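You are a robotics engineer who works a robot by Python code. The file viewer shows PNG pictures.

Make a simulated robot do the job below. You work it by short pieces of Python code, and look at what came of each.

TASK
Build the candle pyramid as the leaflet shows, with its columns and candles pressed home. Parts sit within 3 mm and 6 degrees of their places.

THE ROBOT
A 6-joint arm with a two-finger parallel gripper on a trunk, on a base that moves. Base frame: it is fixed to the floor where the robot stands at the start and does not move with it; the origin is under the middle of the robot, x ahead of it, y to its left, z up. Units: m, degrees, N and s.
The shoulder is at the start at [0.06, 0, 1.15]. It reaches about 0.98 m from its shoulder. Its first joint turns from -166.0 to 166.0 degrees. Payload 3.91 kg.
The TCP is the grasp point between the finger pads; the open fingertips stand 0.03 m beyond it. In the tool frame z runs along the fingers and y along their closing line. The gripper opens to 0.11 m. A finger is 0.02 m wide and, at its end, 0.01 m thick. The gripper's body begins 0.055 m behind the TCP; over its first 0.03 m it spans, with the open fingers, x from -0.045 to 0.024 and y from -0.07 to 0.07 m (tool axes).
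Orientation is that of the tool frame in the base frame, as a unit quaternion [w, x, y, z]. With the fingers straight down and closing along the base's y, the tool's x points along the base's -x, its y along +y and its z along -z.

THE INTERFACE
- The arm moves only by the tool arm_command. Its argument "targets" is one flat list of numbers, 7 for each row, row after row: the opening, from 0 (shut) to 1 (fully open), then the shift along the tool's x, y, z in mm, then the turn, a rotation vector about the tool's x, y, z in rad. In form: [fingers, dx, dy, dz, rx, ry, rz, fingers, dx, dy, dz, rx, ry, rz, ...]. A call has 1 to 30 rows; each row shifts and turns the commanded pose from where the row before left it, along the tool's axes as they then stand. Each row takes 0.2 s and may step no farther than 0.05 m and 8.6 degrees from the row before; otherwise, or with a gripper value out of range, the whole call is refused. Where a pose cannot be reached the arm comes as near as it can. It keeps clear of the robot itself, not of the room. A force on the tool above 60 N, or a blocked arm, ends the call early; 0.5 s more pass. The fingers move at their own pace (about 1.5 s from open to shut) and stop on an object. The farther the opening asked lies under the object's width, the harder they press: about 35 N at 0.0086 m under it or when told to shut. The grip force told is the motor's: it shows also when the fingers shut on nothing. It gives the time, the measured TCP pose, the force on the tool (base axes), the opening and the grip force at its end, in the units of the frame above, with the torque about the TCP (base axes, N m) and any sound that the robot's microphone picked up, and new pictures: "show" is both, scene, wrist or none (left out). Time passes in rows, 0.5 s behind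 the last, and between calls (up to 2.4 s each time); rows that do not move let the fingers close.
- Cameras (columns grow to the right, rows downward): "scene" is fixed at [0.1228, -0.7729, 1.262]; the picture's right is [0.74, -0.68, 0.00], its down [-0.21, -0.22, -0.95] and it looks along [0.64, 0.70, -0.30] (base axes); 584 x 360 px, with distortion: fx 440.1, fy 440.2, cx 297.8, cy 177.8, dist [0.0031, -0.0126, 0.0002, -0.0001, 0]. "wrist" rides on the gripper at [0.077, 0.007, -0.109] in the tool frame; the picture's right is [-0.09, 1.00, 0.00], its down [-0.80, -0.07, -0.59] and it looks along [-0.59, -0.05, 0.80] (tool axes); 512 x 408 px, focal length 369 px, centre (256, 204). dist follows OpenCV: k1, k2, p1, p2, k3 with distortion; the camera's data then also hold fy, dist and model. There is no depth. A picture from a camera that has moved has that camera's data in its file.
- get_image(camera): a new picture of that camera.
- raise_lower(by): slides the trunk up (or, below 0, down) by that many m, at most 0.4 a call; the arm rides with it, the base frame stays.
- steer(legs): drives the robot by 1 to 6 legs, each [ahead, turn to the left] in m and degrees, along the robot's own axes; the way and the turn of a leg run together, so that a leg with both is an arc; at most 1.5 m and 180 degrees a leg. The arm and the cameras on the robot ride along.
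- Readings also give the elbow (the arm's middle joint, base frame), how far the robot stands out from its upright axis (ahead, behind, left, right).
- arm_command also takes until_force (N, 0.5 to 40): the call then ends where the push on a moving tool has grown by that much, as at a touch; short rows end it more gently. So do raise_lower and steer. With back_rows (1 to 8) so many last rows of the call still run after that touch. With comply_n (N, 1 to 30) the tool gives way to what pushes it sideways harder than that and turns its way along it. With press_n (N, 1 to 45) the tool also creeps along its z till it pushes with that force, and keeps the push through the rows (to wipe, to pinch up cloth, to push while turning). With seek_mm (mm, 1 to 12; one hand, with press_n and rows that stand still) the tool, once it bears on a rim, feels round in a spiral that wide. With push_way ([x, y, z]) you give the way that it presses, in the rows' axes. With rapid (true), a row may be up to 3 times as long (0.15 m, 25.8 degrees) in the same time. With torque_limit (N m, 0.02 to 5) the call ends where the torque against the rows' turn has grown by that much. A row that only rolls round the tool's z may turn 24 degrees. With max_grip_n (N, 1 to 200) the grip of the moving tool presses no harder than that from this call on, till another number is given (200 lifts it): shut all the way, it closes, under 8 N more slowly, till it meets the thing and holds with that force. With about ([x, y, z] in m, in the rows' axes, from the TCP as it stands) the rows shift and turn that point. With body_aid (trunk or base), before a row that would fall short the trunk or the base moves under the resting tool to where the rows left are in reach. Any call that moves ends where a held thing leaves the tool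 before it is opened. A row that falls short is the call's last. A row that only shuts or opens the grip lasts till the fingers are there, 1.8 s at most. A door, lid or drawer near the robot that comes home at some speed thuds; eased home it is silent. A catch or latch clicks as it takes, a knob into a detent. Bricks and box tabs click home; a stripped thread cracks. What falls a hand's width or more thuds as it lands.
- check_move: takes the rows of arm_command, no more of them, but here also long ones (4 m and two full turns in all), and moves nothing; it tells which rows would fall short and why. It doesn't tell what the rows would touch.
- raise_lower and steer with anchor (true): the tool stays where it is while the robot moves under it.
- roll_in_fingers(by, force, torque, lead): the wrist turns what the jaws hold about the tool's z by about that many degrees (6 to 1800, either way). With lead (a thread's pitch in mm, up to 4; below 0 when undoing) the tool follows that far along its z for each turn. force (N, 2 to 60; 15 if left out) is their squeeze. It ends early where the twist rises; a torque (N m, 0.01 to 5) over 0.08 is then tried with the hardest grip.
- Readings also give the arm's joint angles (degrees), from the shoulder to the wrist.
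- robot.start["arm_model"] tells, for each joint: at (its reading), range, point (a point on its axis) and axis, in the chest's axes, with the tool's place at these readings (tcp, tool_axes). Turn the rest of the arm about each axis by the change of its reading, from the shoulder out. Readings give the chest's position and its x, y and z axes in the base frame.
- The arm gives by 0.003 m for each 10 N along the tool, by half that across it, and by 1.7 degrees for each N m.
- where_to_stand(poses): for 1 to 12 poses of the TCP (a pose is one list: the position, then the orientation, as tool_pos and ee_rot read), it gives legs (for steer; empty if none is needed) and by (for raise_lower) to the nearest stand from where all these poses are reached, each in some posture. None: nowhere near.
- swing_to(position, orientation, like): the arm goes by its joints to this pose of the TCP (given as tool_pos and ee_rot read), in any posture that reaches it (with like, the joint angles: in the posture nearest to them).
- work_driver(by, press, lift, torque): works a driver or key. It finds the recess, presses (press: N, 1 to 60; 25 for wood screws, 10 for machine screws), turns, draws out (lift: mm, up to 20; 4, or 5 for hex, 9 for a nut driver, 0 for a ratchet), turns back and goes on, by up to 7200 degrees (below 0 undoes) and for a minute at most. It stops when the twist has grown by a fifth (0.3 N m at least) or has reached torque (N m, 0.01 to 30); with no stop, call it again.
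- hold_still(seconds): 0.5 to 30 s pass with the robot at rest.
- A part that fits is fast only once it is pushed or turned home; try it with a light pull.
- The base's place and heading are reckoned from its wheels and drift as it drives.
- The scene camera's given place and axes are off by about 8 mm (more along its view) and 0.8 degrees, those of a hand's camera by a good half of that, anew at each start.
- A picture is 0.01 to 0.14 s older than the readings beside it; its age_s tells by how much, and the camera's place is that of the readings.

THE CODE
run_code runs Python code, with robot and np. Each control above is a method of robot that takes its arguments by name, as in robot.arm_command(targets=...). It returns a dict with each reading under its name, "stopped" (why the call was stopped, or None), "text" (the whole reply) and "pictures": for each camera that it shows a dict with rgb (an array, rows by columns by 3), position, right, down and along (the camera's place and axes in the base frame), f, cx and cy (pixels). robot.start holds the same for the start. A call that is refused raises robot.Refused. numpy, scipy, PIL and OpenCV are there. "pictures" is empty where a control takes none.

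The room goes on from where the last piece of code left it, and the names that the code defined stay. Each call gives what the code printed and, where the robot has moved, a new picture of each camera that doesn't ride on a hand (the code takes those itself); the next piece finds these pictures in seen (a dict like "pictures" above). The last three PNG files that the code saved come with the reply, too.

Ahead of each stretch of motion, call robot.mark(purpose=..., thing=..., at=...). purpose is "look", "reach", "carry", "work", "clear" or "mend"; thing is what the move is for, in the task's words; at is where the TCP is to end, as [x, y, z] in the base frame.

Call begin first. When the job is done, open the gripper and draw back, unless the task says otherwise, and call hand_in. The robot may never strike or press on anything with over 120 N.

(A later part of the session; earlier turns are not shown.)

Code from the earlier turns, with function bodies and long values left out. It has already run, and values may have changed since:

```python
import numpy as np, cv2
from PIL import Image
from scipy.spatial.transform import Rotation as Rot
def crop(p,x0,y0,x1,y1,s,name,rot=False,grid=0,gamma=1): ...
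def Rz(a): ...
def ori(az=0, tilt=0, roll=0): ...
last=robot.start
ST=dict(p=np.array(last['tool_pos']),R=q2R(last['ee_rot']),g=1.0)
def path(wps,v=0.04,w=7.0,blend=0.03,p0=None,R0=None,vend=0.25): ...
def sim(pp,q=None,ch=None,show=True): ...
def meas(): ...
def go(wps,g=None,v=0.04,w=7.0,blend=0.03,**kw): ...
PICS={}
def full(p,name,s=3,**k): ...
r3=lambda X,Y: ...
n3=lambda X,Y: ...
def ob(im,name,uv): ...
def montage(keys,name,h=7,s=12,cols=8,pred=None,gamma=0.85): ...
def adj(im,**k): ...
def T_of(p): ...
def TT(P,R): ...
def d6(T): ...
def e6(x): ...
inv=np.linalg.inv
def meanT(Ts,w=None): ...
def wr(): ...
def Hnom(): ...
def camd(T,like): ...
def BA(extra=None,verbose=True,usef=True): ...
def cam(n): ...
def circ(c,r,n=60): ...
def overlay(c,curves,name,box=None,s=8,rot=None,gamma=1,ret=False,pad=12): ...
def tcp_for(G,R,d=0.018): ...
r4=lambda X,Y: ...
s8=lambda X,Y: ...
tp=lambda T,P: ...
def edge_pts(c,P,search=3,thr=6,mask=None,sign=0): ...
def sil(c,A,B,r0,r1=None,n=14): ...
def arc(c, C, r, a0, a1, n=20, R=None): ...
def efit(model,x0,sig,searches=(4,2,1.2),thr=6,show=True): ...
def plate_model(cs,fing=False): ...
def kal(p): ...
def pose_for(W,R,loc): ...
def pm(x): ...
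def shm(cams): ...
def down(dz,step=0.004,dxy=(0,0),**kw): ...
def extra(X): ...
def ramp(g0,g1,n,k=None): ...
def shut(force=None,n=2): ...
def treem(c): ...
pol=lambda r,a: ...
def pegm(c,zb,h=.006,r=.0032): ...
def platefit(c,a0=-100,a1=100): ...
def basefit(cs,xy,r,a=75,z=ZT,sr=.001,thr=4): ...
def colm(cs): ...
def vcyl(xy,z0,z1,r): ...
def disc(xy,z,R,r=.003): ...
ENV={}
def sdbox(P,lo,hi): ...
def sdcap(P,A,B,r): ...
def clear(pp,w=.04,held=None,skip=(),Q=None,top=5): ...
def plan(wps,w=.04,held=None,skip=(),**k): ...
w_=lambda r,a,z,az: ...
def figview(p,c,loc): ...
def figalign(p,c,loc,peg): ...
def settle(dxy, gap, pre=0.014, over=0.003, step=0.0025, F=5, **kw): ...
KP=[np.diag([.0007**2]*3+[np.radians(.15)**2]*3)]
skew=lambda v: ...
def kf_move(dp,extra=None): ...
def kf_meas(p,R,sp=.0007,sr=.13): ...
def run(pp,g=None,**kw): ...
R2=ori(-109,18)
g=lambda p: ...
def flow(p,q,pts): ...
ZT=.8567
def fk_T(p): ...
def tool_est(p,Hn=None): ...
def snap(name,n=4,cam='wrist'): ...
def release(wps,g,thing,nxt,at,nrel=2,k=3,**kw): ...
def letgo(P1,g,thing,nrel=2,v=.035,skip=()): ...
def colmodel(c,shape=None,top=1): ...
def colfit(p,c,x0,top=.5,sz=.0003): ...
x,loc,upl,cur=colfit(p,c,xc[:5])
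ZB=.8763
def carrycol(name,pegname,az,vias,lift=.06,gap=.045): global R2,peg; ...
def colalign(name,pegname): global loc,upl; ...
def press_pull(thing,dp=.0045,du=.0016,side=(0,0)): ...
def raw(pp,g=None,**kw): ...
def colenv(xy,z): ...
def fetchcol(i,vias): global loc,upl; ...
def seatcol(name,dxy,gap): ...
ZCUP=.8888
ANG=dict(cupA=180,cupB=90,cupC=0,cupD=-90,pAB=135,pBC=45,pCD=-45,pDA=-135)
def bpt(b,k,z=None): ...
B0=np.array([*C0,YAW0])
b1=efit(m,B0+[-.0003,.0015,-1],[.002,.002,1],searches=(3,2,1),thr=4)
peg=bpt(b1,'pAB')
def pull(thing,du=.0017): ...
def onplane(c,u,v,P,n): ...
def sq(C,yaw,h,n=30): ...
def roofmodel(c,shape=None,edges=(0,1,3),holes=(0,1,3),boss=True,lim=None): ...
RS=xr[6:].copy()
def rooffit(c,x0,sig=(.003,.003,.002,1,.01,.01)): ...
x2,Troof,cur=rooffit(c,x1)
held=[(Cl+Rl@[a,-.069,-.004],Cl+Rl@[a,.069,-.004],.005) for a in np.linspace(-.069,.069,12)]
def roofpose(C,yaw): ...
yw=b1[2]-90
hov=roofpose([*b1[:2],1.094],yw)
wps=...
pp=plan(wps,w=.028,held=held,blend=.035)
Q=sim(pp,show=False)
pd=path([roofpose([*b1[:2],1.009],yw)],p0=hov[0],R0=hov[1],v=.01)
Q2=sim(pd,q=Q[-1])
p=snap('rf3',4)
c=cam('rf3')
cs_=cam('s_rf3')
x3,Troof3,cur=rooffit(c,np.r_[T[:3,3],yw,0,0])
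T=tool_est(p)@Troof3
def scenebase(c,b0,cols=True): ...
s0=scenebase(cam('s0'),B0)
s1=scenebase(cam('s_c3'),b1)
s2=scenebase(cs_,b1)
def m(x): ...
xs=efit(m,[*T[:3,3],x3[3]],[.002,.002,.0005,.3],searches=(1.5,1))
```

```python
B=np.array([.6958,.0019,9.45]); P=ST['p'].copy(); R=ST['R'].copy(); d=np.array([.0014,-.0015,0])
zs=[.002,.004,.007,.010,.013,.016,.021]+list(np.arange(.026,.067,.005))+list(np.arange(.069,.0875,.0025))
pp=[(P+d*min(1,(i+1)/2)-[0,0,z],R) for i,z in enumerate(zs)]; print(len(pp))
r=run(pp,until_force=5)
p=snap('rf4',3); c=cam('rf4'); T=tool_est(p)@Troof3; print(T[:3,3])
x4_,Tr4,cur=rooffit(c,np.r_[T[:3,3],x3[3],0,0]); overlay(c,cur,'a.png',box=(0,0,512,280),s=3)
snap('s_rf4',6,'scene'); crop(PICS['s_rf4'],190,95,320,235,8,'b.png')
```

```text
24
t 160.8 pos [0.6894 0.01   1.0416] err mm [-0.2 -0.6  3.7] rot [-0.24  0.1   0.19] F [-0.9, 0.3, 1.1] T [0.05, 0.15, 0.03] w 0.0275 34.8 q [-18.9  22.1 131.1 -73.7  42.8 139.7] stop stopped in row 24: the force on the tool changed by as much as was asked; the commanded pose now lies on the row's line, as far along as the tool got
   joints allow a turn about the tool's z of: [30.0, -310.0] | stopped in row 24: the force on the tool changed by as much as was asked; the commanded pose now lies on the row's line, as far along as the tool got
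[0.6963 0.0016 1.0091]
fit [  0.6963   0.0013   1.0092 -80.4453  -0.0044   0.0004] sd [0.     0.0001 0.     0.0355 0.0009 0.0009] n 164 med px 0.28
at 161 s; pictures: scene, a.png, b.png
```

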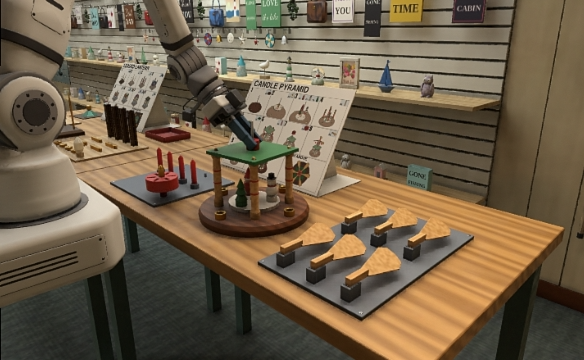

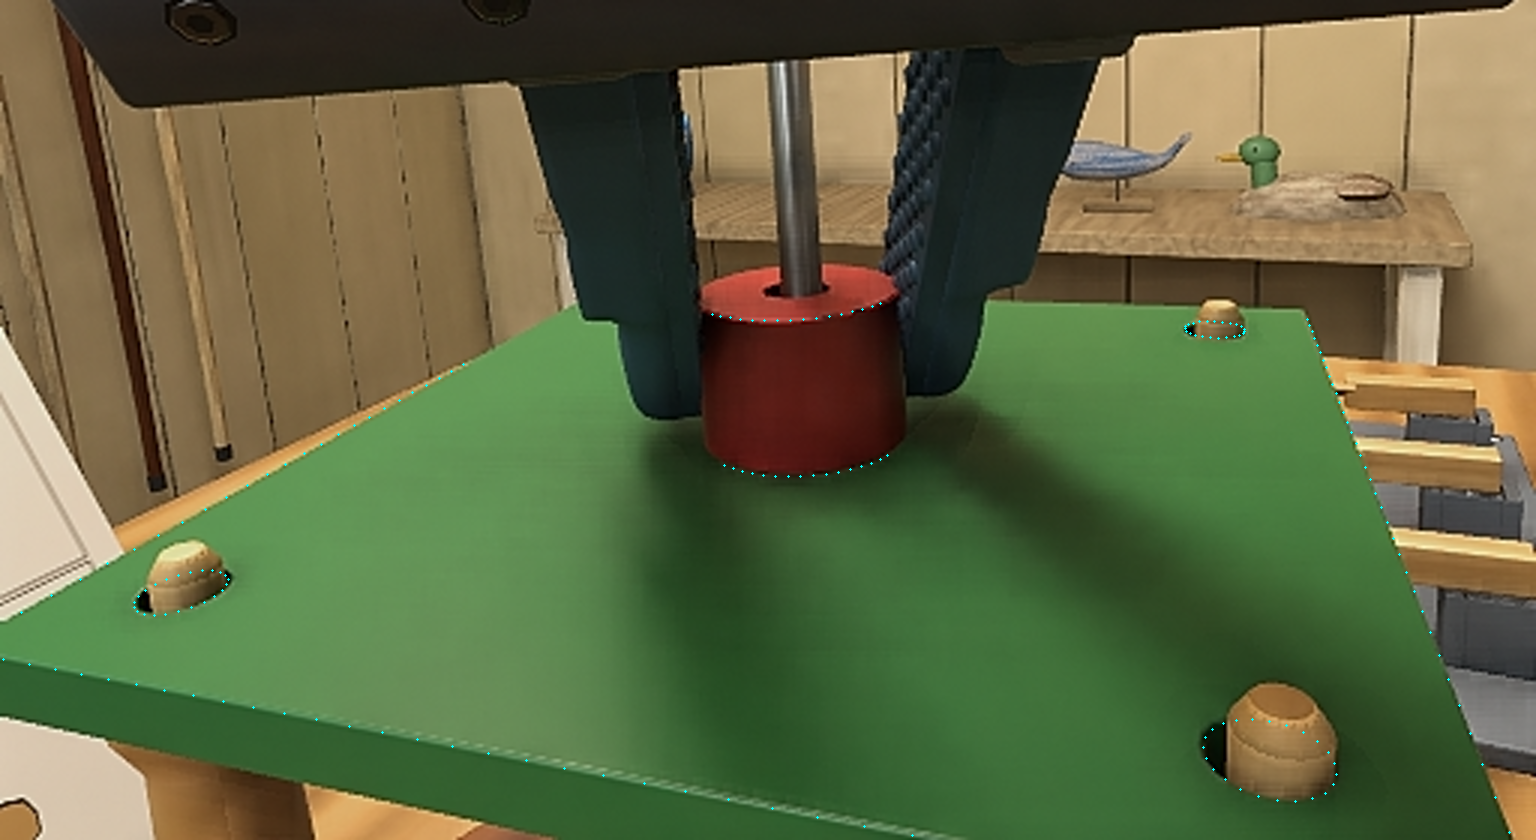

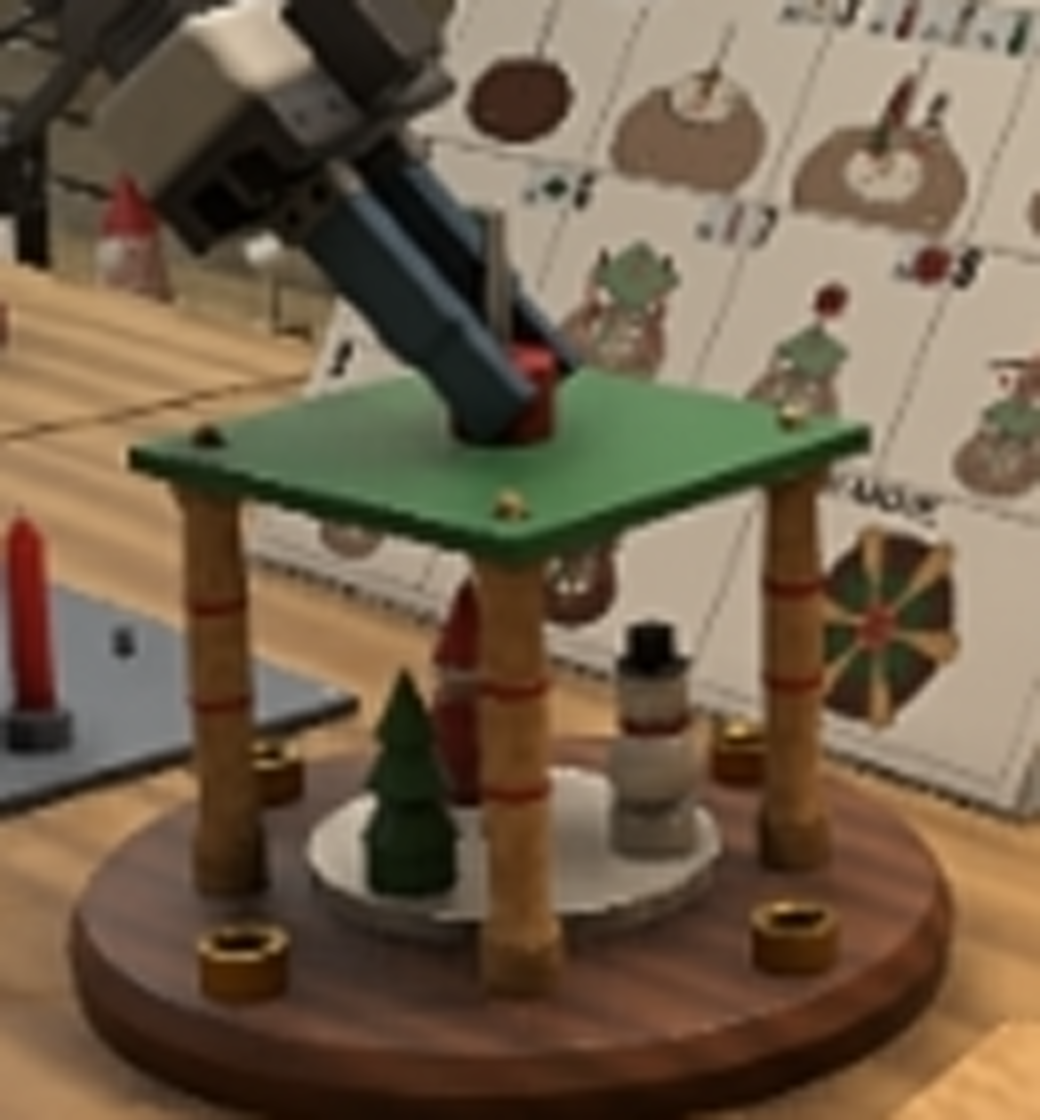

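```python
def squareenv(b,z):
    g=np.linspace(-.0733+.003,.0733-.003,19); P=np.array([[x,y,0] for x in g for y in g])@Rz(b[2]).T+[b[0],b[1],z-.0035]
    return np.c_[P,np.full(len(P),.004)]
def setenv(b):
    ENV['roof']=np.vstack([squareenv(b,1.0093),vcyl(b[:2],1.005,1.036,.0147)])
    ENV['shaft']=np.vstack([vcyl(b[:2],.88,1.073,.003),vcyl(b[:2],.88,.928,.009)])
    for k in ('AB','BC','CD','DA'): ENV['pcol'+k]=colenv(bpt(b,'p'+k)[:2],ZB)
    for k in 'ABCD': ENV['cup'+k]=disc(bpt(b,'cup'+k)[:2],ZCUP,.0118)
setenv(B)
CAND=[np.array([.6726,.2390])+i*np.array([-.0035,.0599]) for i in range(4)]
ZKG=ZT+.083
P0=ST['p'].copy(); R0=ST['R'].copy(); back=P0-.05*R0[:,2]+[0,0,.02]
clear(path([(back,R0)]),.048)
Rk=ori(-110,0); Pg=np.r_[CAND[0],ZKG]
pp=plan([(back,R0),([.665,.15,1.08],ori(-85,18)),(Pg+[0,0,.065],Rk),(Pg,Rk)],w=.032,blend=.025)
```

```text
clearance mm: [('tip', 'roof', np.float64(9.3), 0), ('finger', 'roof', np.float64(17.8), 0), ('tip', 'shaft', np.float64(20.7), 1), ('finger', 'shaft', np.float64(21.3), 1), ('body', 'shaft', np.float64(50.2), 0)]
n 15 maxerr 0.0000 max step [2. 4. 3. 9. 5. 5.] 
 min [-29.  15. 113. -74.  30. 126.] max [-19.  37. 131.  -0.  53. 140.] end [-29.  37. 114.  -0.  30. 139.] min|q5| 30
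clearance mm: [('tip', 'roof', np.float64(2.5), 0), ('tip', 'cand0', np.float64(8.1), 13), ('finger', 'cand0', np.float64(8.1), 14), ('tip', 'shaft', np.float64(12.8), 1), ('finger', 'shaft', np.float64(12.9), 0)]
at 161 s; pictures: none, as the robot has not moved
```

```python
letgo(back,.42,'roof',v=.025)
def candmodel(c,foot=False,s=(.0069,.0735)):
    def m(x):
        R=Rot.from_rotvec([x[3],x[4],0]).as_matrix(); C=x[:3]; up=R[:,2]; r,h=(x[5],x[6]) if len(x)>5 else s
        o=[(c,k) for k in sil(c,C+up*(.002 if foot else .018),C+up*.045,r,n=16)]
        o.append((c,arc(c,C+up*h,r,-60,60,14,R)))
        if foot: o.append((c,arc(c,C,r,-75,75,14,R)))
        return o
    return m
def reachcand(i,az,vias):
    Rk=ori(az,0); Pg=np.r_[CAND[i],ZKG]
    pp=plan(vias+[(Pg+[0,0,.06],Rk),(Pg,Rk)],w=.033,blend=.025)
    robot.mark(purpose='reach',thing='candle',at=Pg.tolist())
    run(pp,.30)
    p=snap('k%da'%i,4); c=cam('k%da'%i); return p,c
p,c=reachcand(0,-110,[([.665,.15,1.08],ori(-85,18))])
m=candmodel(c); x=efit(m,[*CAND[0],ZT,0,0,.0069,.0735],[.002,.002,1e-5,.002,.002,.0003,.001],searches=(4,2,1),thr=2)
overlay(c,[k[1] for k in m(x)]+[circ([*x[:2],ZT],.0118),np.r_[x[:2],.9426]],'a.png',s=7,gamma=.8,pad=30)
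print((inv(tool_est(p))@np.r_[x[:3],1])[:3])
```

```text
t 163.0 pos [0.6713 0.0389 1.0985] err mm [-0.3  0.2  0. ] rot [-0.15  0.05  0.12] F [0.1, 1.0, -0.4] T [0.01, -0.01, -0.01] w 0.0463 0.0 q [-23.8  13.8 130.5 -62.4  48.4 129.6] stop None
   joints allow a turn about the tool's z of: [40.0, -300.0]
n 14 maxerr 0.0000 max step [1. 3. 3. 8. 4. 3.] 
 min [-29.  14. 113. -62.  30. 126.] max [-24.  37. 130.  -0.  53. 139.] end [-29.  37. 114.  -0.  30. 139.] min|q5| 30
clearance mm: [('tip', 'cand0', np.float64(8.6), 12), ('finger', 'cand0', np.float64(8.6), 13), ('tip', 'shaft', np.float64(27.1), 0), ('finger', 'shaft', np.float64(42.7), 0), ('tip', 'roof', np.float64(49.5), 3)]
t 166.1 pos [0.6712 0.2403 0.9396] err mm [-1.4  1.3 -0.1] rot [ 0.25  0.04 -0.2 ] F [0.6, -0.2, -0.4] T [-0.02, 0.0, -0.01] w 0.0334 0.1 q [-29.4  36.8 113.7   0.5  29.5 139.1] stop None
   joints allow a turn about the tool's z of: [30.0, -310.0]
fit [ 0.6717  0.24    0.8567 -0.0002 -0.0004  0.0068  0.0734] sd [0.0003 0.0006 0.     0.0019 0.0018 0.0001 0.001 ] n 39 med px 0.13
[-0.0001 -0.0002  0.0826]
at 166 s; pictures: scene, a.png
```

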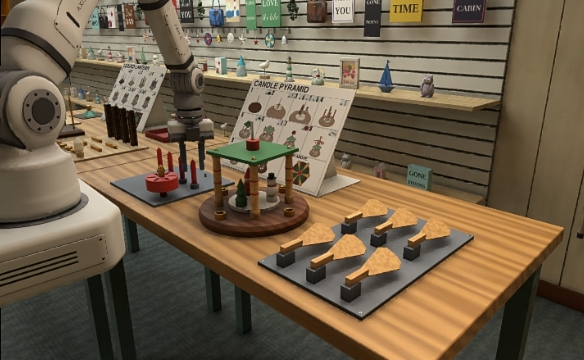

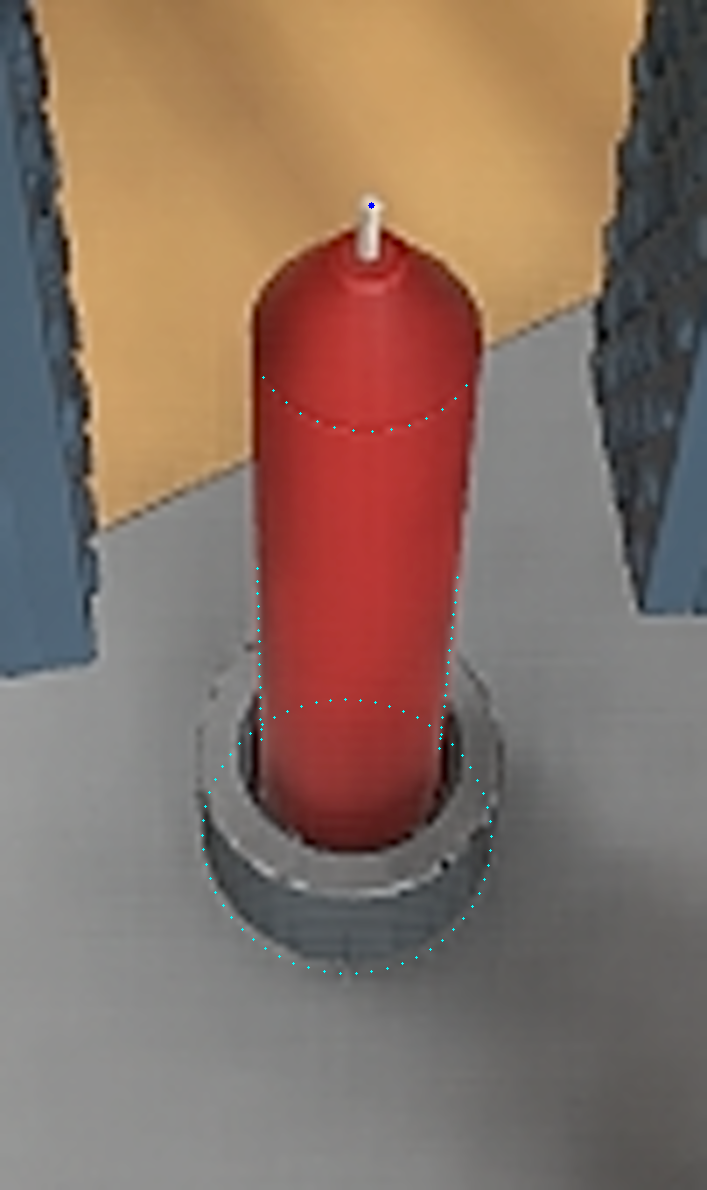

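```python
def gripcand(i):
    global loc,upl,zfoot
    p=PICS['k%da'%i]; c=cam('k%da'%i); Tt=tool_est(p)
    xh=efit(lambda x:[(c,arc(c,[x[0],x[1],ZT],.0118,-70,70,24)),(c,arc(c,[x[0],x[1],ZT+.0735],.0068,-60,60,10))]+[(c,k) for k in sil(c,[x[0],x[1],ZT+.02],[x[0],x[1],ZT+.07],.0068)],CAND[i],[.002,.002],searches=(4,2,1),thr=2)
    l=(inv(Tt)@np.r_[xh,ZT,1])[:3]; print('candle in hand',l); assert np.linalg.norm(l[:2])<.005
    P=ST['p']+(l[1] if abs(l[1])>.0008 else 0)*ST['R'][:,1]+(l[0] if abs(l[0])>.0025 else 0)*ST['R'][:,0]
    run([(P,ST['R'])]*3,[.2,0,0],max_grip_n=32)
    p=snap('k%db'%i,3); Tt=tool_est(p); loc=(inv(Tt)@np.r_[xh,ZT,1])[:3]; loc[1]=0; upl=np.array([0,0,-1.]); print(loc)
def carrycand(i,cup,az,vias,gap=.026,lift=.05):
    global R2,peg
    peg=bpt(B,cup); R2=ori(az,0); hov=pose_for([*peg[:2],ZB+gap],R2,loc)
    P=ST['p'].copy(); held=[(loc+upl*.007,loc+upl*.075,.007)]
    wps=[(P+[0,0,lift],ST['R'])]+[(pose_for(v[:3],ori(v[3],0),loc),ori(v[3],0)) for v in vias]+[(hov+[0,0,.015],R2),(hov,R2)]
    return plan(wps,w=.013,held=held,skip=('cand%d'%i,),blend=.02,v=.035)
gripcand(0)
pp=carrycand(0,'cupC',-163,[(.80,.14,.925,-140),(.812,.07,.925,-158)])
```

```text
fit [0.6713 0.2394] sd [0.     0.0001] n 58 med px 0.16
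candle in hand [-0.0009 -0.0003  0.0826]
t 167.7 pos [0.6709 0.2398 0.94  ] err mm [-1.3  0.3  0.4] rot [ 0.16 -0.01 -0.17] F [-0.1, 0.4, 0.5] T [-0.05, -0.01, 0.01] w 0.0125 35.0 q [-29.4  36.7 113.8   0.5  29.5 139.1] stop None
   mean force: [-0.16, -0.13, -0.07] | joints allow a turn about the tool's z of: [30.0, -310.0]
[-0.0004  0.      0.083 ]
n 13 maxerr 0.0000 max step [3. 3. 4. 0. 3. 4.] 
 min [-29.  32.  96.  -0.  30. 139.] max [ -2.  38. 114.   0.  46. 165.] end [ -2.  38. 100.  -0.  42. 165.] min|q5| 30
clearance mm: [('held0', 'cupC', np.float64(14.1), 12), ('finger', 'roof', np.float64(18.7), 12), ('body', 'pcolBC', np.float64(28.7), 12), ('tip', 'roof', np.float64(29.1), 11), ('bulge', 'roof', np.float64(30.5), 12)]
at 168 s; pictures: scene
```

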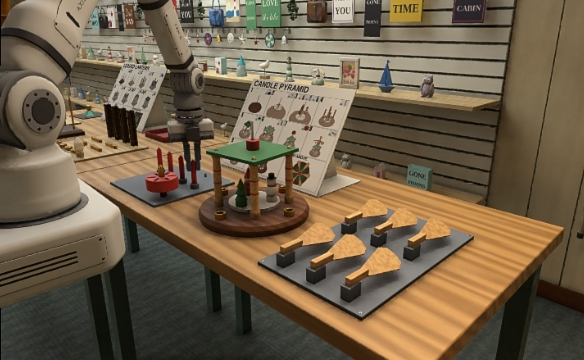

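```python
def candalign(name,cup):
    global loc
    p=snap(name,4); c=cam(name); Tt=tool_est(p); m=candmodel(c,True,(.0068,.0735))
    x=efit(m,np.r_[tp(Tt,loc)[0],0,0],[.002,.002,.0003,.015,.015],searches=(3,2,1),thr=2)
    def mc(y):
        C=np.array([y[0],y[1],ZB]); return [(c,arc(c,C,y[2],-65,65,20)),(c,arc(c,C+[0,0,y[3]],y[2],-115,115,40))]
    y=efit(mc,[*bpt(B,cup)[:2],.0118,.0125],[.002,.002,.0002,.0003],searches=(4,2,1),thr=4)
    d=y[:2]-x[:2]; print('dxy mm',d*1000,'vs map',(bpt(B,cup)[:2]-x[:2])*1000,'gap',x[2]-ZB,'lean',np.degrees(x[3:5]))
    overlay(c,[k[1] for k in m(x)]+[k[1] for k in mc(y)]+[bpt(B,k,ZB+.012) for k in ANG],'a.png',box=(130,50,380,270),s=6,gamma=.8)
    loc=(inv(Tt)@np.r_[x[:3],1])[:3]; peg[:2]=y[:2]
    return d,x[2]-ZB
robot.mark(purpose='carry',thing='candle',at=pose_for([*peg[:2],ZB],R2,loc).tolist())
run(pp,0); del ENV['cand0']
dxy,gap=candalign('k0c','cupC')
```

```text
t 170.8 pos [0.8026 0.0191 0.9856] err mm [ 2.2 -0.3  0.3] rot [-0.16  0.32 -0.09] F [0.5, -0.3, -0.4] T [0.0, 0.02, -0.02] w 0.0125 35.1 q [ -1.9  38.3  99.7  -0.2  42.2 165.1] stop None
   joints allow a turn about the tool's z of: [0.0, -330.0]
fit [ 0.8006  0.0184  0.9024 -0.0125  0.0241] sd [0.0001 0.0001 0.0003 0.0025 0.002 ] n 52 med px 0.25
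fit [0.7997 0.0191 0.0117 0.0127] sd [0.0001 0.0001 0.0001 0.0002] n 58 med px 0.15
dxy mm [-0.9754  0.6872] vs map [-0.5837  0.8106] gap 0.026127207613613646 lean [-0.716   1.3824]
at 171 s; pictures: scene, a.png
```

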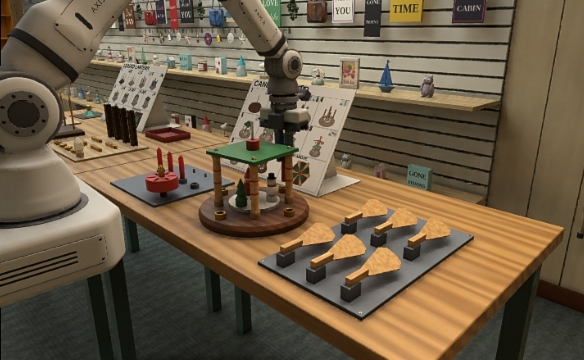

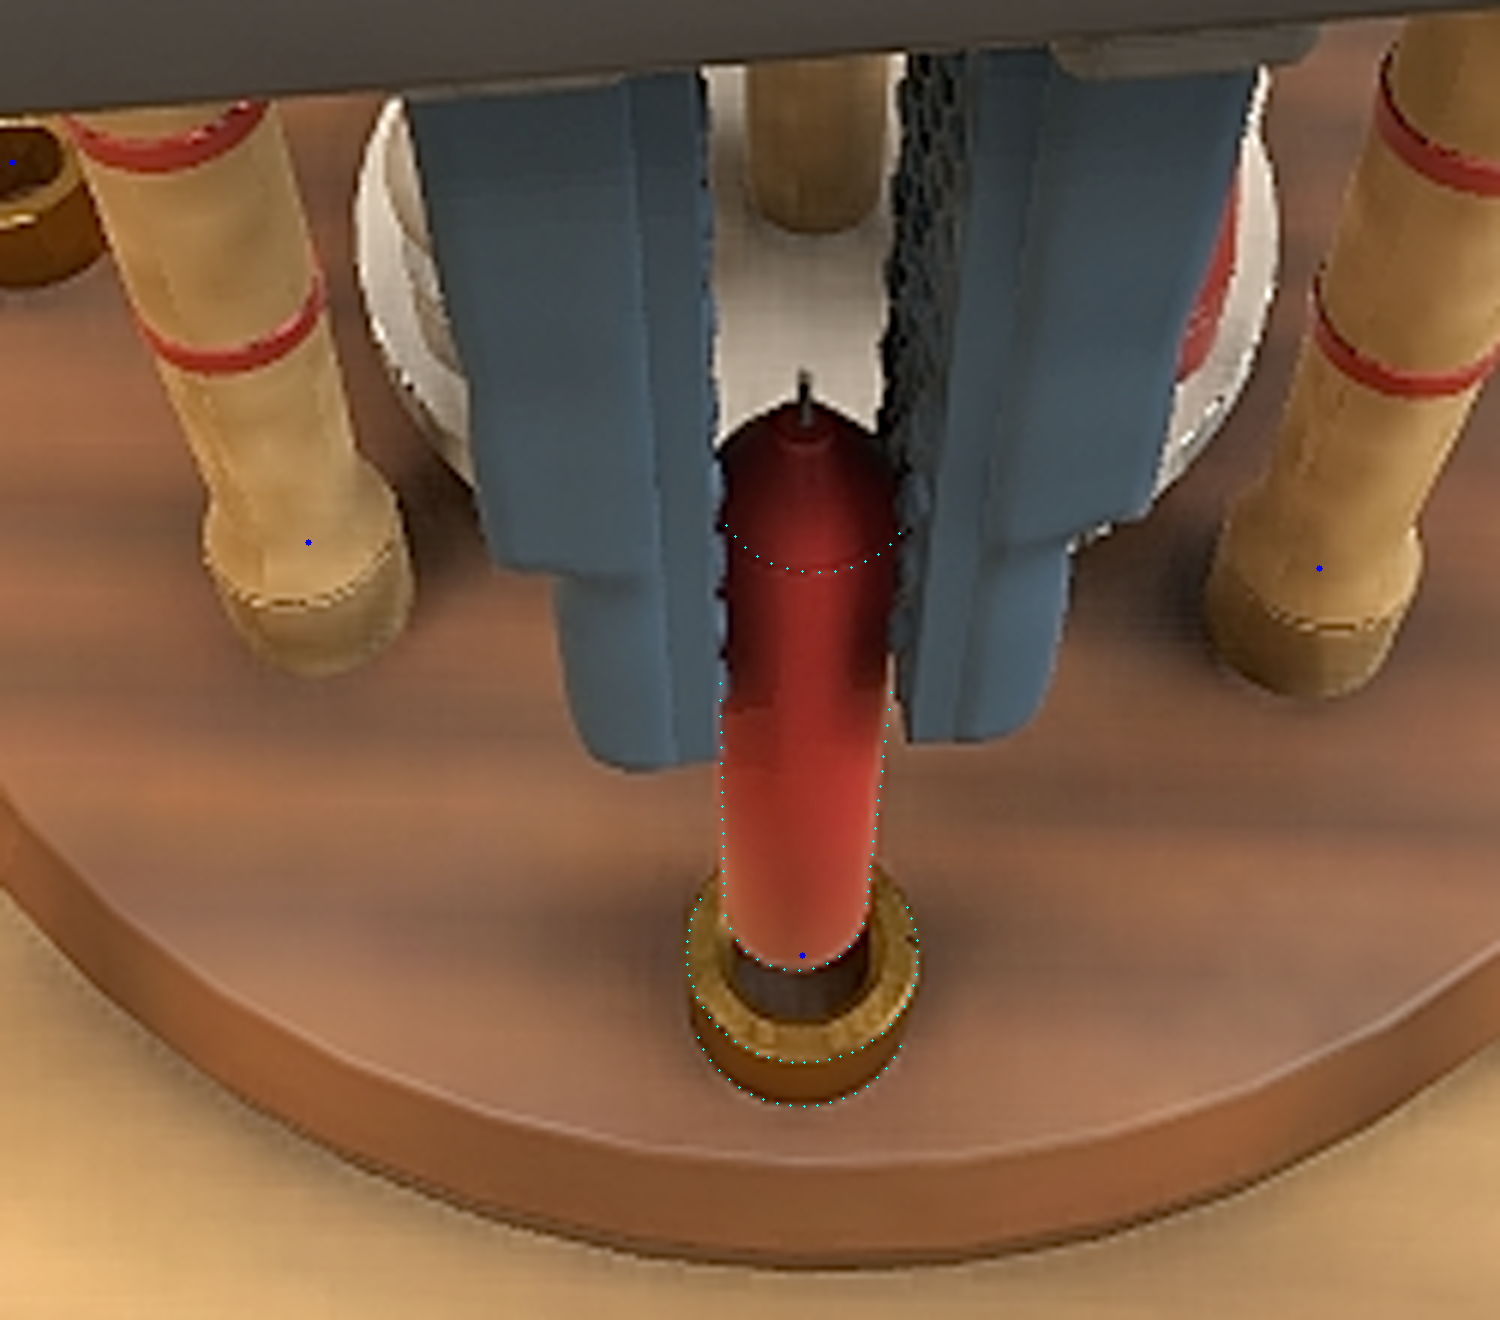

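```python
def seatcand(name,dxy,gap):
    robot.mark(purpose='work',thing='candle',at=(ST['p']+[dxy[0],dxy[1],-gap]).tolist())
    r=settle(dxy,gap,pre=.016,over=.007,F=12)
    p=snap(name,2); h=tp(tool_est(p),loc)[0]-[*peg[:2],ZB]; print('foot above base',h)
    if h[2]<.0018 and 'heard' in r['text']: pull('candle')
    else: crop(p,130,50,380,270,6,'a.png',rot=True)
seatcand('k0d',[-.0007,.0007],gap)
```

```text
t 173.6 pos [0.8008 0.0198 0.9571] err mm [-0.2  0.   4.9] rot [0.11 0.28 0.12] F [-2.4, 1.9, 10.4] T [0.05, 0.24, 0.03] w 0.0125 35.2 q [ -1.9  41.1 100.2   0.   39.1 164.9] stop None
   joints allow a turn about the tool's z of: [0.0, -330.0] | heard: snap
went down 0.02850000000000008 of 0.026127207613613646
foot above base [-0.0009 -0.     -0.0027]
t 174.5 pos [0.8008 0.0201 0.9571] err mm [ 0.1  0.3 -1.3] rot [-0.12  0.18  0.  ] F [-3.2, -1.2, 1.1] T [-0.01, 0.09, 0.01] w 0.0125 34.6 q [ -2.   41.  100.3  -0.3  39.1 165.2] stop None
   mean force: [-2.66, -1.54, 0.73] | joints allow a turn about the tool's z of: [0.0, -330.0]
rose mm 0.0
at 175 s; pictures: scene
```

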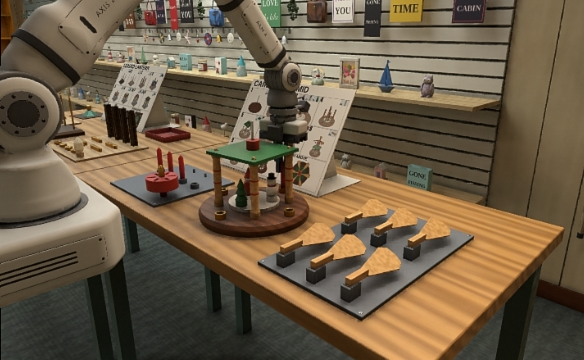

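```python
P=ST['p']+[-.0004,-.0002,.0016]; z0=meas()[0][2]; raw([(P,ST['R'])]*3); print((meas()[0][2]-z0)*1000)
p=snap('k0e',3); a=crop(PICS['k0c'],190,60,310,230,6,'a.png',rot=True,gamma=.8); b=crop(p,190,60,310,230,6,'a.png',rot=True,gamma=.8); Image.fromarray(np.hstack([a,b])).save('a.png')
```

```text
t 175.2 pos [0.8006 0.02   0.9571] err mm [ 0.3  0.4 -2.9] rot [0.01 0.08 0.  ] F [-0.9, -0.3, -1.9] T [0.02, -0.06, 0.01] w 0.0125 35.6 q [ -1.9  40.8 100.5  -0.1  38.8 165.1] stop None
   mean force: [-1.62, -0.1, -2.06] | joints allow a turn about the tool's z of: [0.0, -330.0]
0.0
at 175 s; pictures: scene, a.png
```

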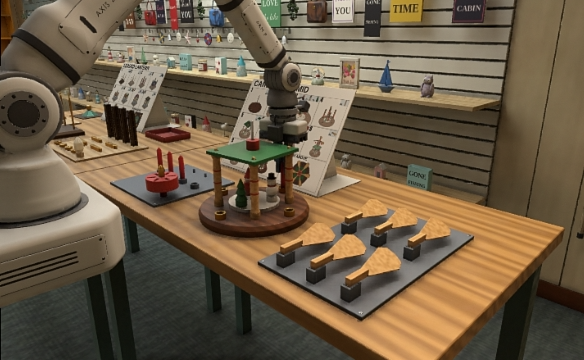

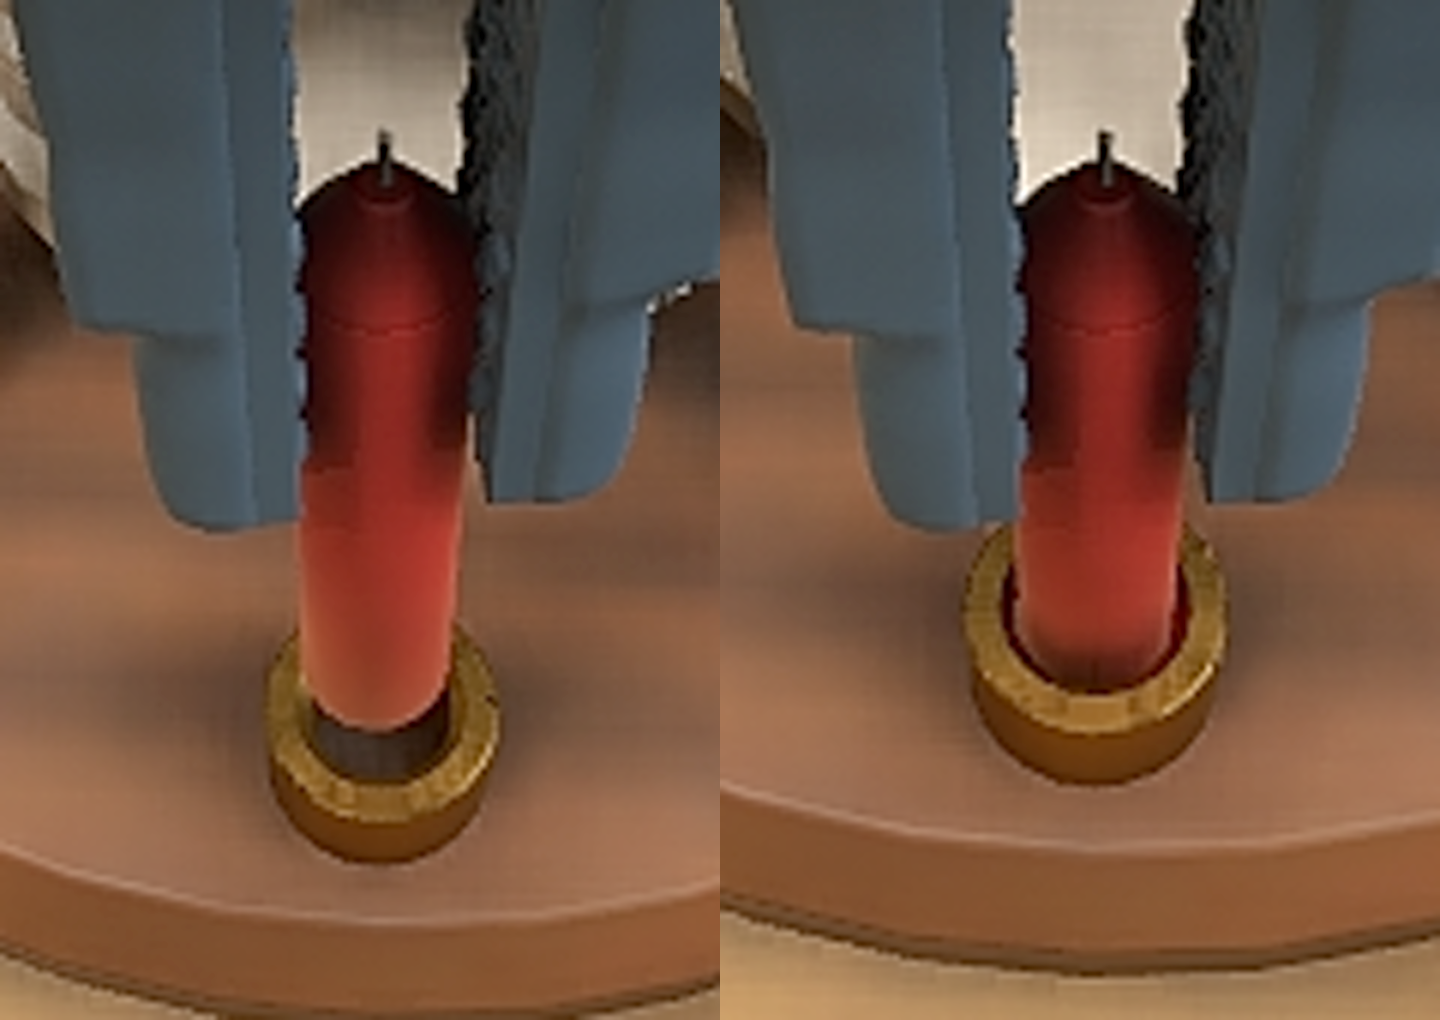

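```python
def candenv(xy,z): return np.vstack([vcyl(xy,z,z+.079,.007),[[*xy,z+.082,.0015]]])
ENV['pcandC']=candenv(peg[:2],ZB); ZK=ZT+.002
def gripcand(i):
    global loc,upl
    p=PICS['k%da'%i]; c=cam('k%da'%i); Tt=tool_est(p)
    xh=efit(lambda x:[(c,arc(c,[x[0],x[1],ZT],.0118,-70,70,24)),(c,arc(c,[x[0],x[1],ZT+.0735],.0068,-60,60,10))]+[(c,k) for k in sil(c,[x[0],x[1],ZT+.02],[x[0],x[1],ZT+.07],.0068)],CAND[i],[.002,.002],searches=(5,2,1),thr=2)
    overlay(c,[circ([*xh,ZT],.0118),np.r_[xh,.9426]],'b.png',s=5,gamma=.8,pad=30)
    l=(inv(Tt)@np.r_[xh,ZT,1])[:3]; print('candle in hand',l); assert np.linalg.norm(l[:2])<.005
    P=ST['p']+(l[1] if abs(l[1])>.0008 else 0)*ST['R'][:,1]+(l[0] if abs(l[0])>.0025 else 0)*ST['R'][:,0]
    run([(P,ST['R'])]*3,[.2,0,0],max_grip_n=32)
    p=snap('k%db'%i,3); Tt=tool_est(p); loc=(inv(Tt)@np.r_[xh,ZK,1])[:3]; loc[1]=0; upl=np.array([0,0,-1.]); print(loc)
def candalign(name,cup):
    global loc
    p=snap(name,4); c=cam(name); Tt=tool_est(p); m=candmodel(c,True,(.0068,.0715))
    x=efit(m,np.r_[tp(Tt,loc)[0],0,0],[.002,.002,.0003,.015,.015],searches=(3,2,1),thr=2)
    def mc(y):
        C=np.array([y[0],y[1],ZB]); return [(c,arc(c,C,y[2],-65,65,20)),(c,arc(c,C+[0,0,y[3]],y[2],-115,115,40))]
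    y=efit(mc,[*bpt(B,cup)[:2],.0118,.0125],[.002,.002,.0002,.0003],searches=(4,2,1),thr=4)
    d=y[:2]-x[:2]; print('dxy mm',d*1000,'vs map',(bpt(B,cup)[:2]-x[:2])*1000,'gap',x[2]-ZB,'lean',np.degrees(x[3:5]))
    overlay(c,[k[1] for k in m(x)]+[k[1] for k in mc(y)]+[bpt(B,k,ZB+.012) for k in ANG],'a.png',box=(130,50,380,270),s=5,gamma=.8)
    loc=(inv(Tt)@np.r_[x[:3],1])[:3]; peg[:2]=y[:2]
    return d,x[2]-ZB
KP[0]=KP[0]+np.diag([.001**2]*3+[0]*3)
letgo(ST['p']+[.003,0,.05],.26,'candle')
p,c=reachcand(1,-105,[([.81,.12,1.02],ori(-140,0))])
gripcand(1)
pp=carrycand(1,'cupB',-80.5,[(.70,.24,.925,-95),(.685,.15,.925,-83)],lift=.06)
```

```text
t 177.2 pos [0.8046 0.0197 1.0091] err mm [ 1.3  0.1 -0.9] rot [0.01 0.08 0.  ] F [0.2, -0.1, 0.8] T [0.01, -0.02, 0.05] w 0.0283 0.1 q [ -1.9  36.2  99.2  -0.1  44.8 165. ] stop None
   joints allow a turn about the tool's z of: [0.0, -330.0]
n 13 maxerr 0.0000 max step [4. 3. 3. 0. 3. 4.] 
 min [-35.  33.  96.  -0.  33. 141.] max [ -2.  39. 108.  -0.  47. 165.] end [-35.  39. 108.  -0.  33. 141.] min|q5| 33
clearance mm: [('tip', 'cand1', np.float64(8.6), 11), ('finger', 'cand1', np.float64(8.6), 12), ('tip', 'pcandC', np.float64(21.8), 1), ('finger', 'roof', np.float64(22.4), 0), ('tip', 'roof', np.float64(27.9), 2)]
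t 180.2 pos [0.6691 0.2991 0.9404] err mm [0.  0.2 0.7] rot [-0.16  0.02 -0.21] F [-1.0, -0.3, 0.7] T [0.03, 0.01, 0.03] w 0.0335 0.1 q [-35.4  39.2 108.1  -0.2  32.8 140.8] stop None
   joints allow a turn about the tool's z of: [30.0, -310.0]
fit [0.6682 0.2988] sd [0.     0.0001] n 57 med px 0.18
candle in hand [ 0.0004 -0.0012  0.0832]
t 181.3 pos [0.6694 0.2993 0.9394] err mm [ 1.4  0.4 -0.5] rot [-0.12  0.02 -0.15] F [0.1, -0.1, -0.2] T [0.03, -0.03, 0.02] w 0.0124 34.9 q [-35.6  39.1 108.2  -0.2  32.7 141. ] stop None
   mean force: [-0.2, -0.4, 1.0] | joints allow a turn about the tool's z of: [30.0, -310.0]
[-0.      0.      0.0813]
n 10 maxerr 0.0000 max step [4. 3. 4. 0. 3. 9.] 
 min [-36.  26. 108.  -0.  31.  94.] max [-14.  39. 122.  -0.  40. 141.] end [-14.  28. 122.  -0.  31.  94.] min|q5| 31
clearance mm: [('held0', 'cupB', np.float64(14.1), 9), ('finger', 'roof', np.float64(21.4), 9), ('bulge', 'roof', np.float64(28.8), 9), ('body', 'roof', np.float64(29.3), 9), ('tip', 'roof', np.float64(32.3), 8)]
at 181 s; pictures: scene, b.png
```

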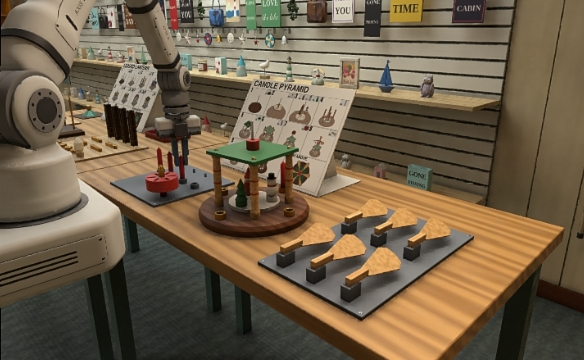

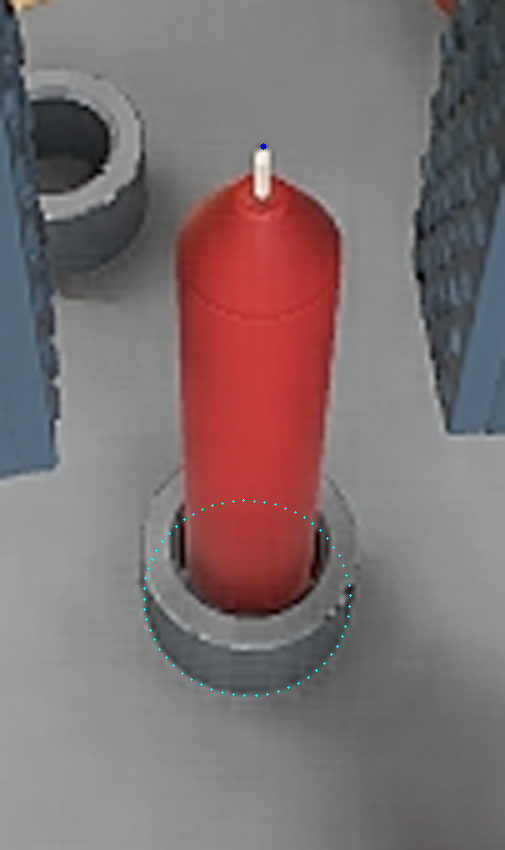

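```python
robot.mark(purpose='carry',thing='candle',at=pose_for([*peg[:2],ZB],R2,loc).tolist())
run(pp,0); del ENV['cand1']
dxy,gap=candalign('k1c','cupB')
```

```text
t 183.7 pos [0.6771 0.1064 0.982 ] err mm [-1.3  0.2 -1.6] rot [ 0.25 -0.06  0.07] F [-0.2, 0.0, -0.5] T [-0.01, -0.02, 0.0] w 0.0123 34.4 q [-13.8  27.7 121.9   0.4  30.2  94. ] stop None
   joints allow a turn about the tool's z of: [70.0, -260.0]
fit [ 0.6777  0.1073  0.9003 -0.0104 -0.0103] sd [0.0001 0.0001 0.0003 0.0022 0.0024] n 52 med px 0.23
fit [0.6771 0.1054 0.0116 0.0127] sd [0.     0.0001 0.0001 0.0002] n 59 med px 0.10
dxy mm [-0.5974 -1.9113] vs map [ 0.7145 -1.1747] gap 0.02396980845337049 lean [-0.5945 -0.5905]
at 184 s; pictures: scene, a.png
```

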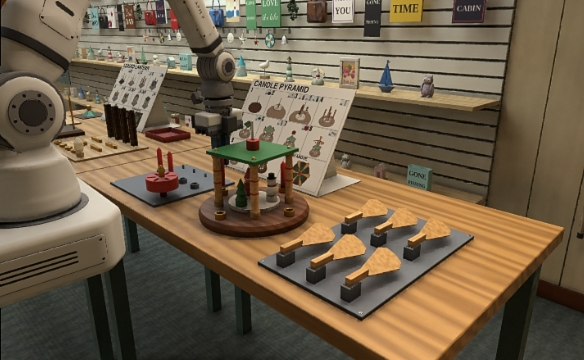

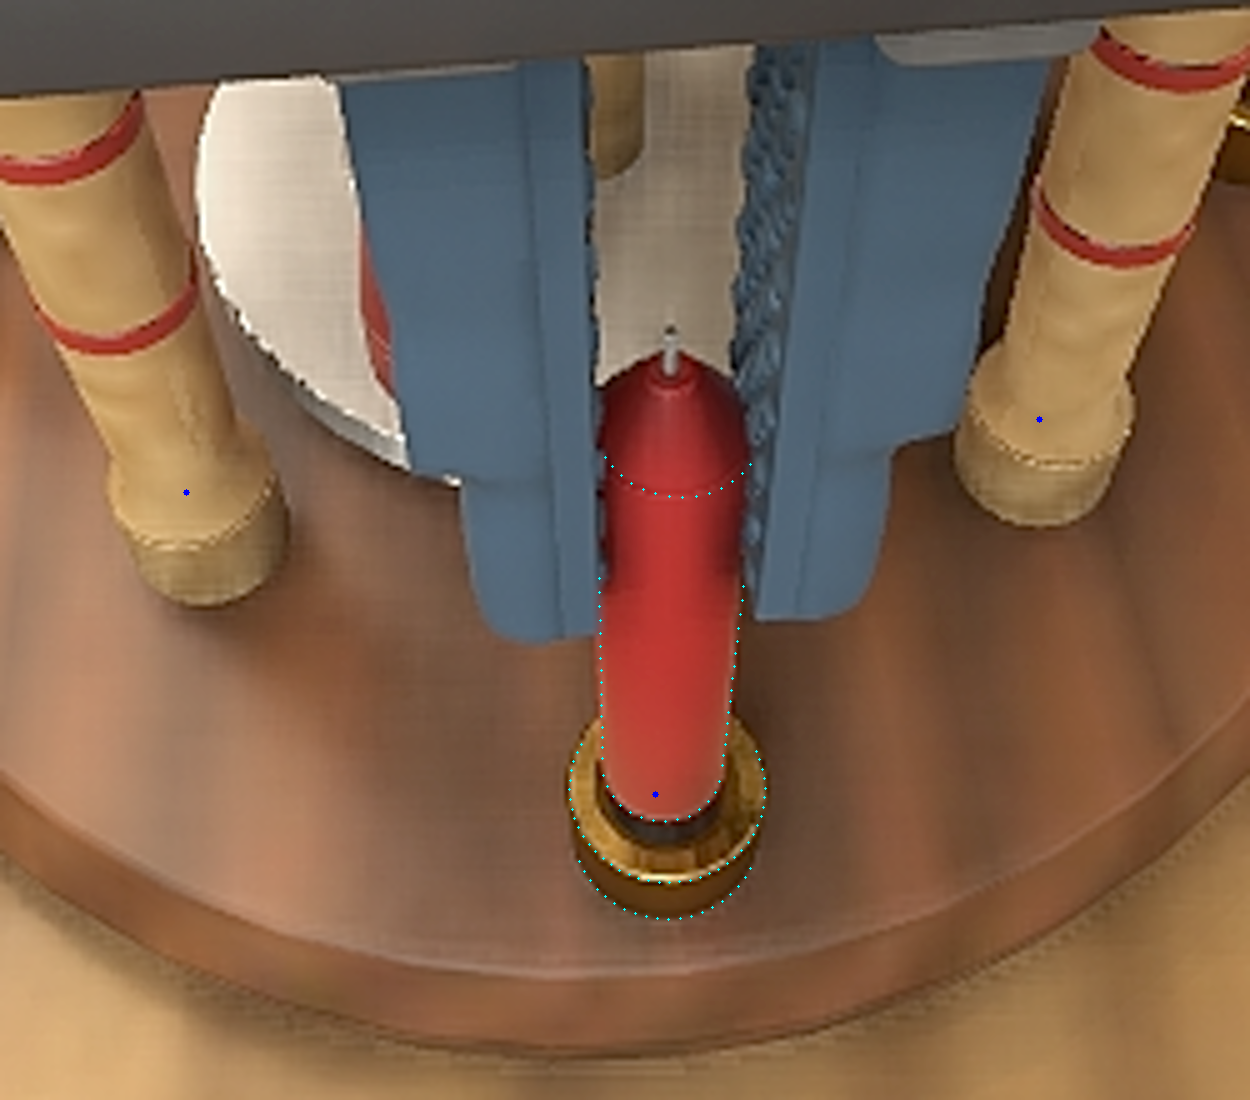

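```python
def pull(thing,du=.0018):
    robot.mark(purpose='work',thing=thing,at=(ST['p']+[0,0,du]).tolist())
    F=np.array(last['wrist_force']); z0=meas()[0][2]; P=ST['p']+[F[0]*.00012,F[1]*.00012,du+max(0,F[2])*.00045]; raw([(P-[0,0,du/2],ST['R'])]+[(P,ST['R'])]*3); print('rose mm',(meas()[0][2]-z0)*1000)
def seatcand(name,dxy,gap):
    robot.mark(purpose='work',thing='candle',at=(ST['p']+[dxy[0],dxy[1],-gap]).tolist())
    r=settle(dxy,gap,pre=.016,over=.010,F=11)
    p=snap(name,2); h=tp(tool_est(p),loc)[0]-[*peg[:2],ZB]; print('foot above base',h)
    if h[2]<.0018 and 'heard' in r['text']: pull('candle')
    else: crop(p,130,50,380,270,6,'a.png',rot=True)
seatcand('k1d',[-.0006,-.0016],gap)
```

```text
t 186.6 pos [0.677  0.1059 0.9592] err mm [-0.5  1.2 10.6] rot [ 0.09 -0.12  0.06] F [-1.4, 1.6, 3.5] T [-0.08, 0.01, 0.0] w 0.0123 35.1 q [-13.6  30.6 122.2   0.2  27.1  94. ] stop stopped in row 12: the force on the tool changed by as much as was asked; the commanded pose now lies on the row's line, as far along as the tool got
   joints allow a turn about the tool's z of: [80.0, -260.0] | heard: snap | stopped in row 12: the force on the tool changed by as much as was asked; the commanded pose now lies on the row's line, as far along as the tool got
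went down 0.02279999999999993 of 0.02396980845337049
foot above base [ 0.0006 -0.0001  0.0009]
t 187.5 pos [0.676  0.1038 0.9593] err mm [-1.5 -1.5 -2.7] rot [ 0.07 -0.1   0.06] F [0.6, -1.2, -1.1] T [-0.1, -0.06, -0.03] w 0.0123 35.0 q [-13.7  30.2 122.3   0.1  27.2  94.2] stop None
   mean force: [0.89, -1.38, 0.21] | joints allow a turn about the tool's z of: [80.0, -260.0] | heard: pop
rose mm 0.09999999999998899
at 188 s; pictures: scene
```

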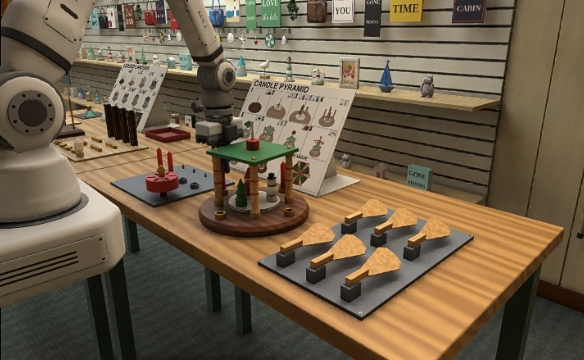

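```python
p=snap('k1e',3); crop(p,130,50,380,270,5,'b.png',rot=True)
KP[0]=KP[0]+np.diag([.001**2]*3+[0]*3)
robot.mark(purpose='mend',thing='candle',at=(ST['p']+[0,0,.02]).tolist())
go([(ST['p']+[0,0,.02],None)],v=.01)
dxy,gap=candalign('k1f','cupB')
```

```text
t 188.6 pos [0.6769 0.1051 0.9802] err mm [-0.6 -0.2 -1.8] rot [ 0.16 -0.17  0.06] F [0.5, 0.0, -1.0] T [-0.03, 0.01, -0.01] w 0.0123 35.4 q [-13.6  27.7 122.1   0.4  30.1  93.9] stop None
   joints allow a turn about the tool's z of: [80.0, -260.0]
fit [ 0.677   0.1055  0.8994 -0.0116 -0.0143] sd [0.0001 0.0002 0.0003 0.002  0.0021] n 56 med px 0.31
fit [0.6768 0.1055 0.0116 0.0126] sd [0.0001 0.0001 0.0001 0.0002] n 56 med px 0.12
dxy mm [-0.2738 -0.0557] vs map [1.4167 0.5975] gap 0.023147774965278978 lean [-0.6654 -0.8173]
at 189 s; pictures: scene, b.png, a.png
```

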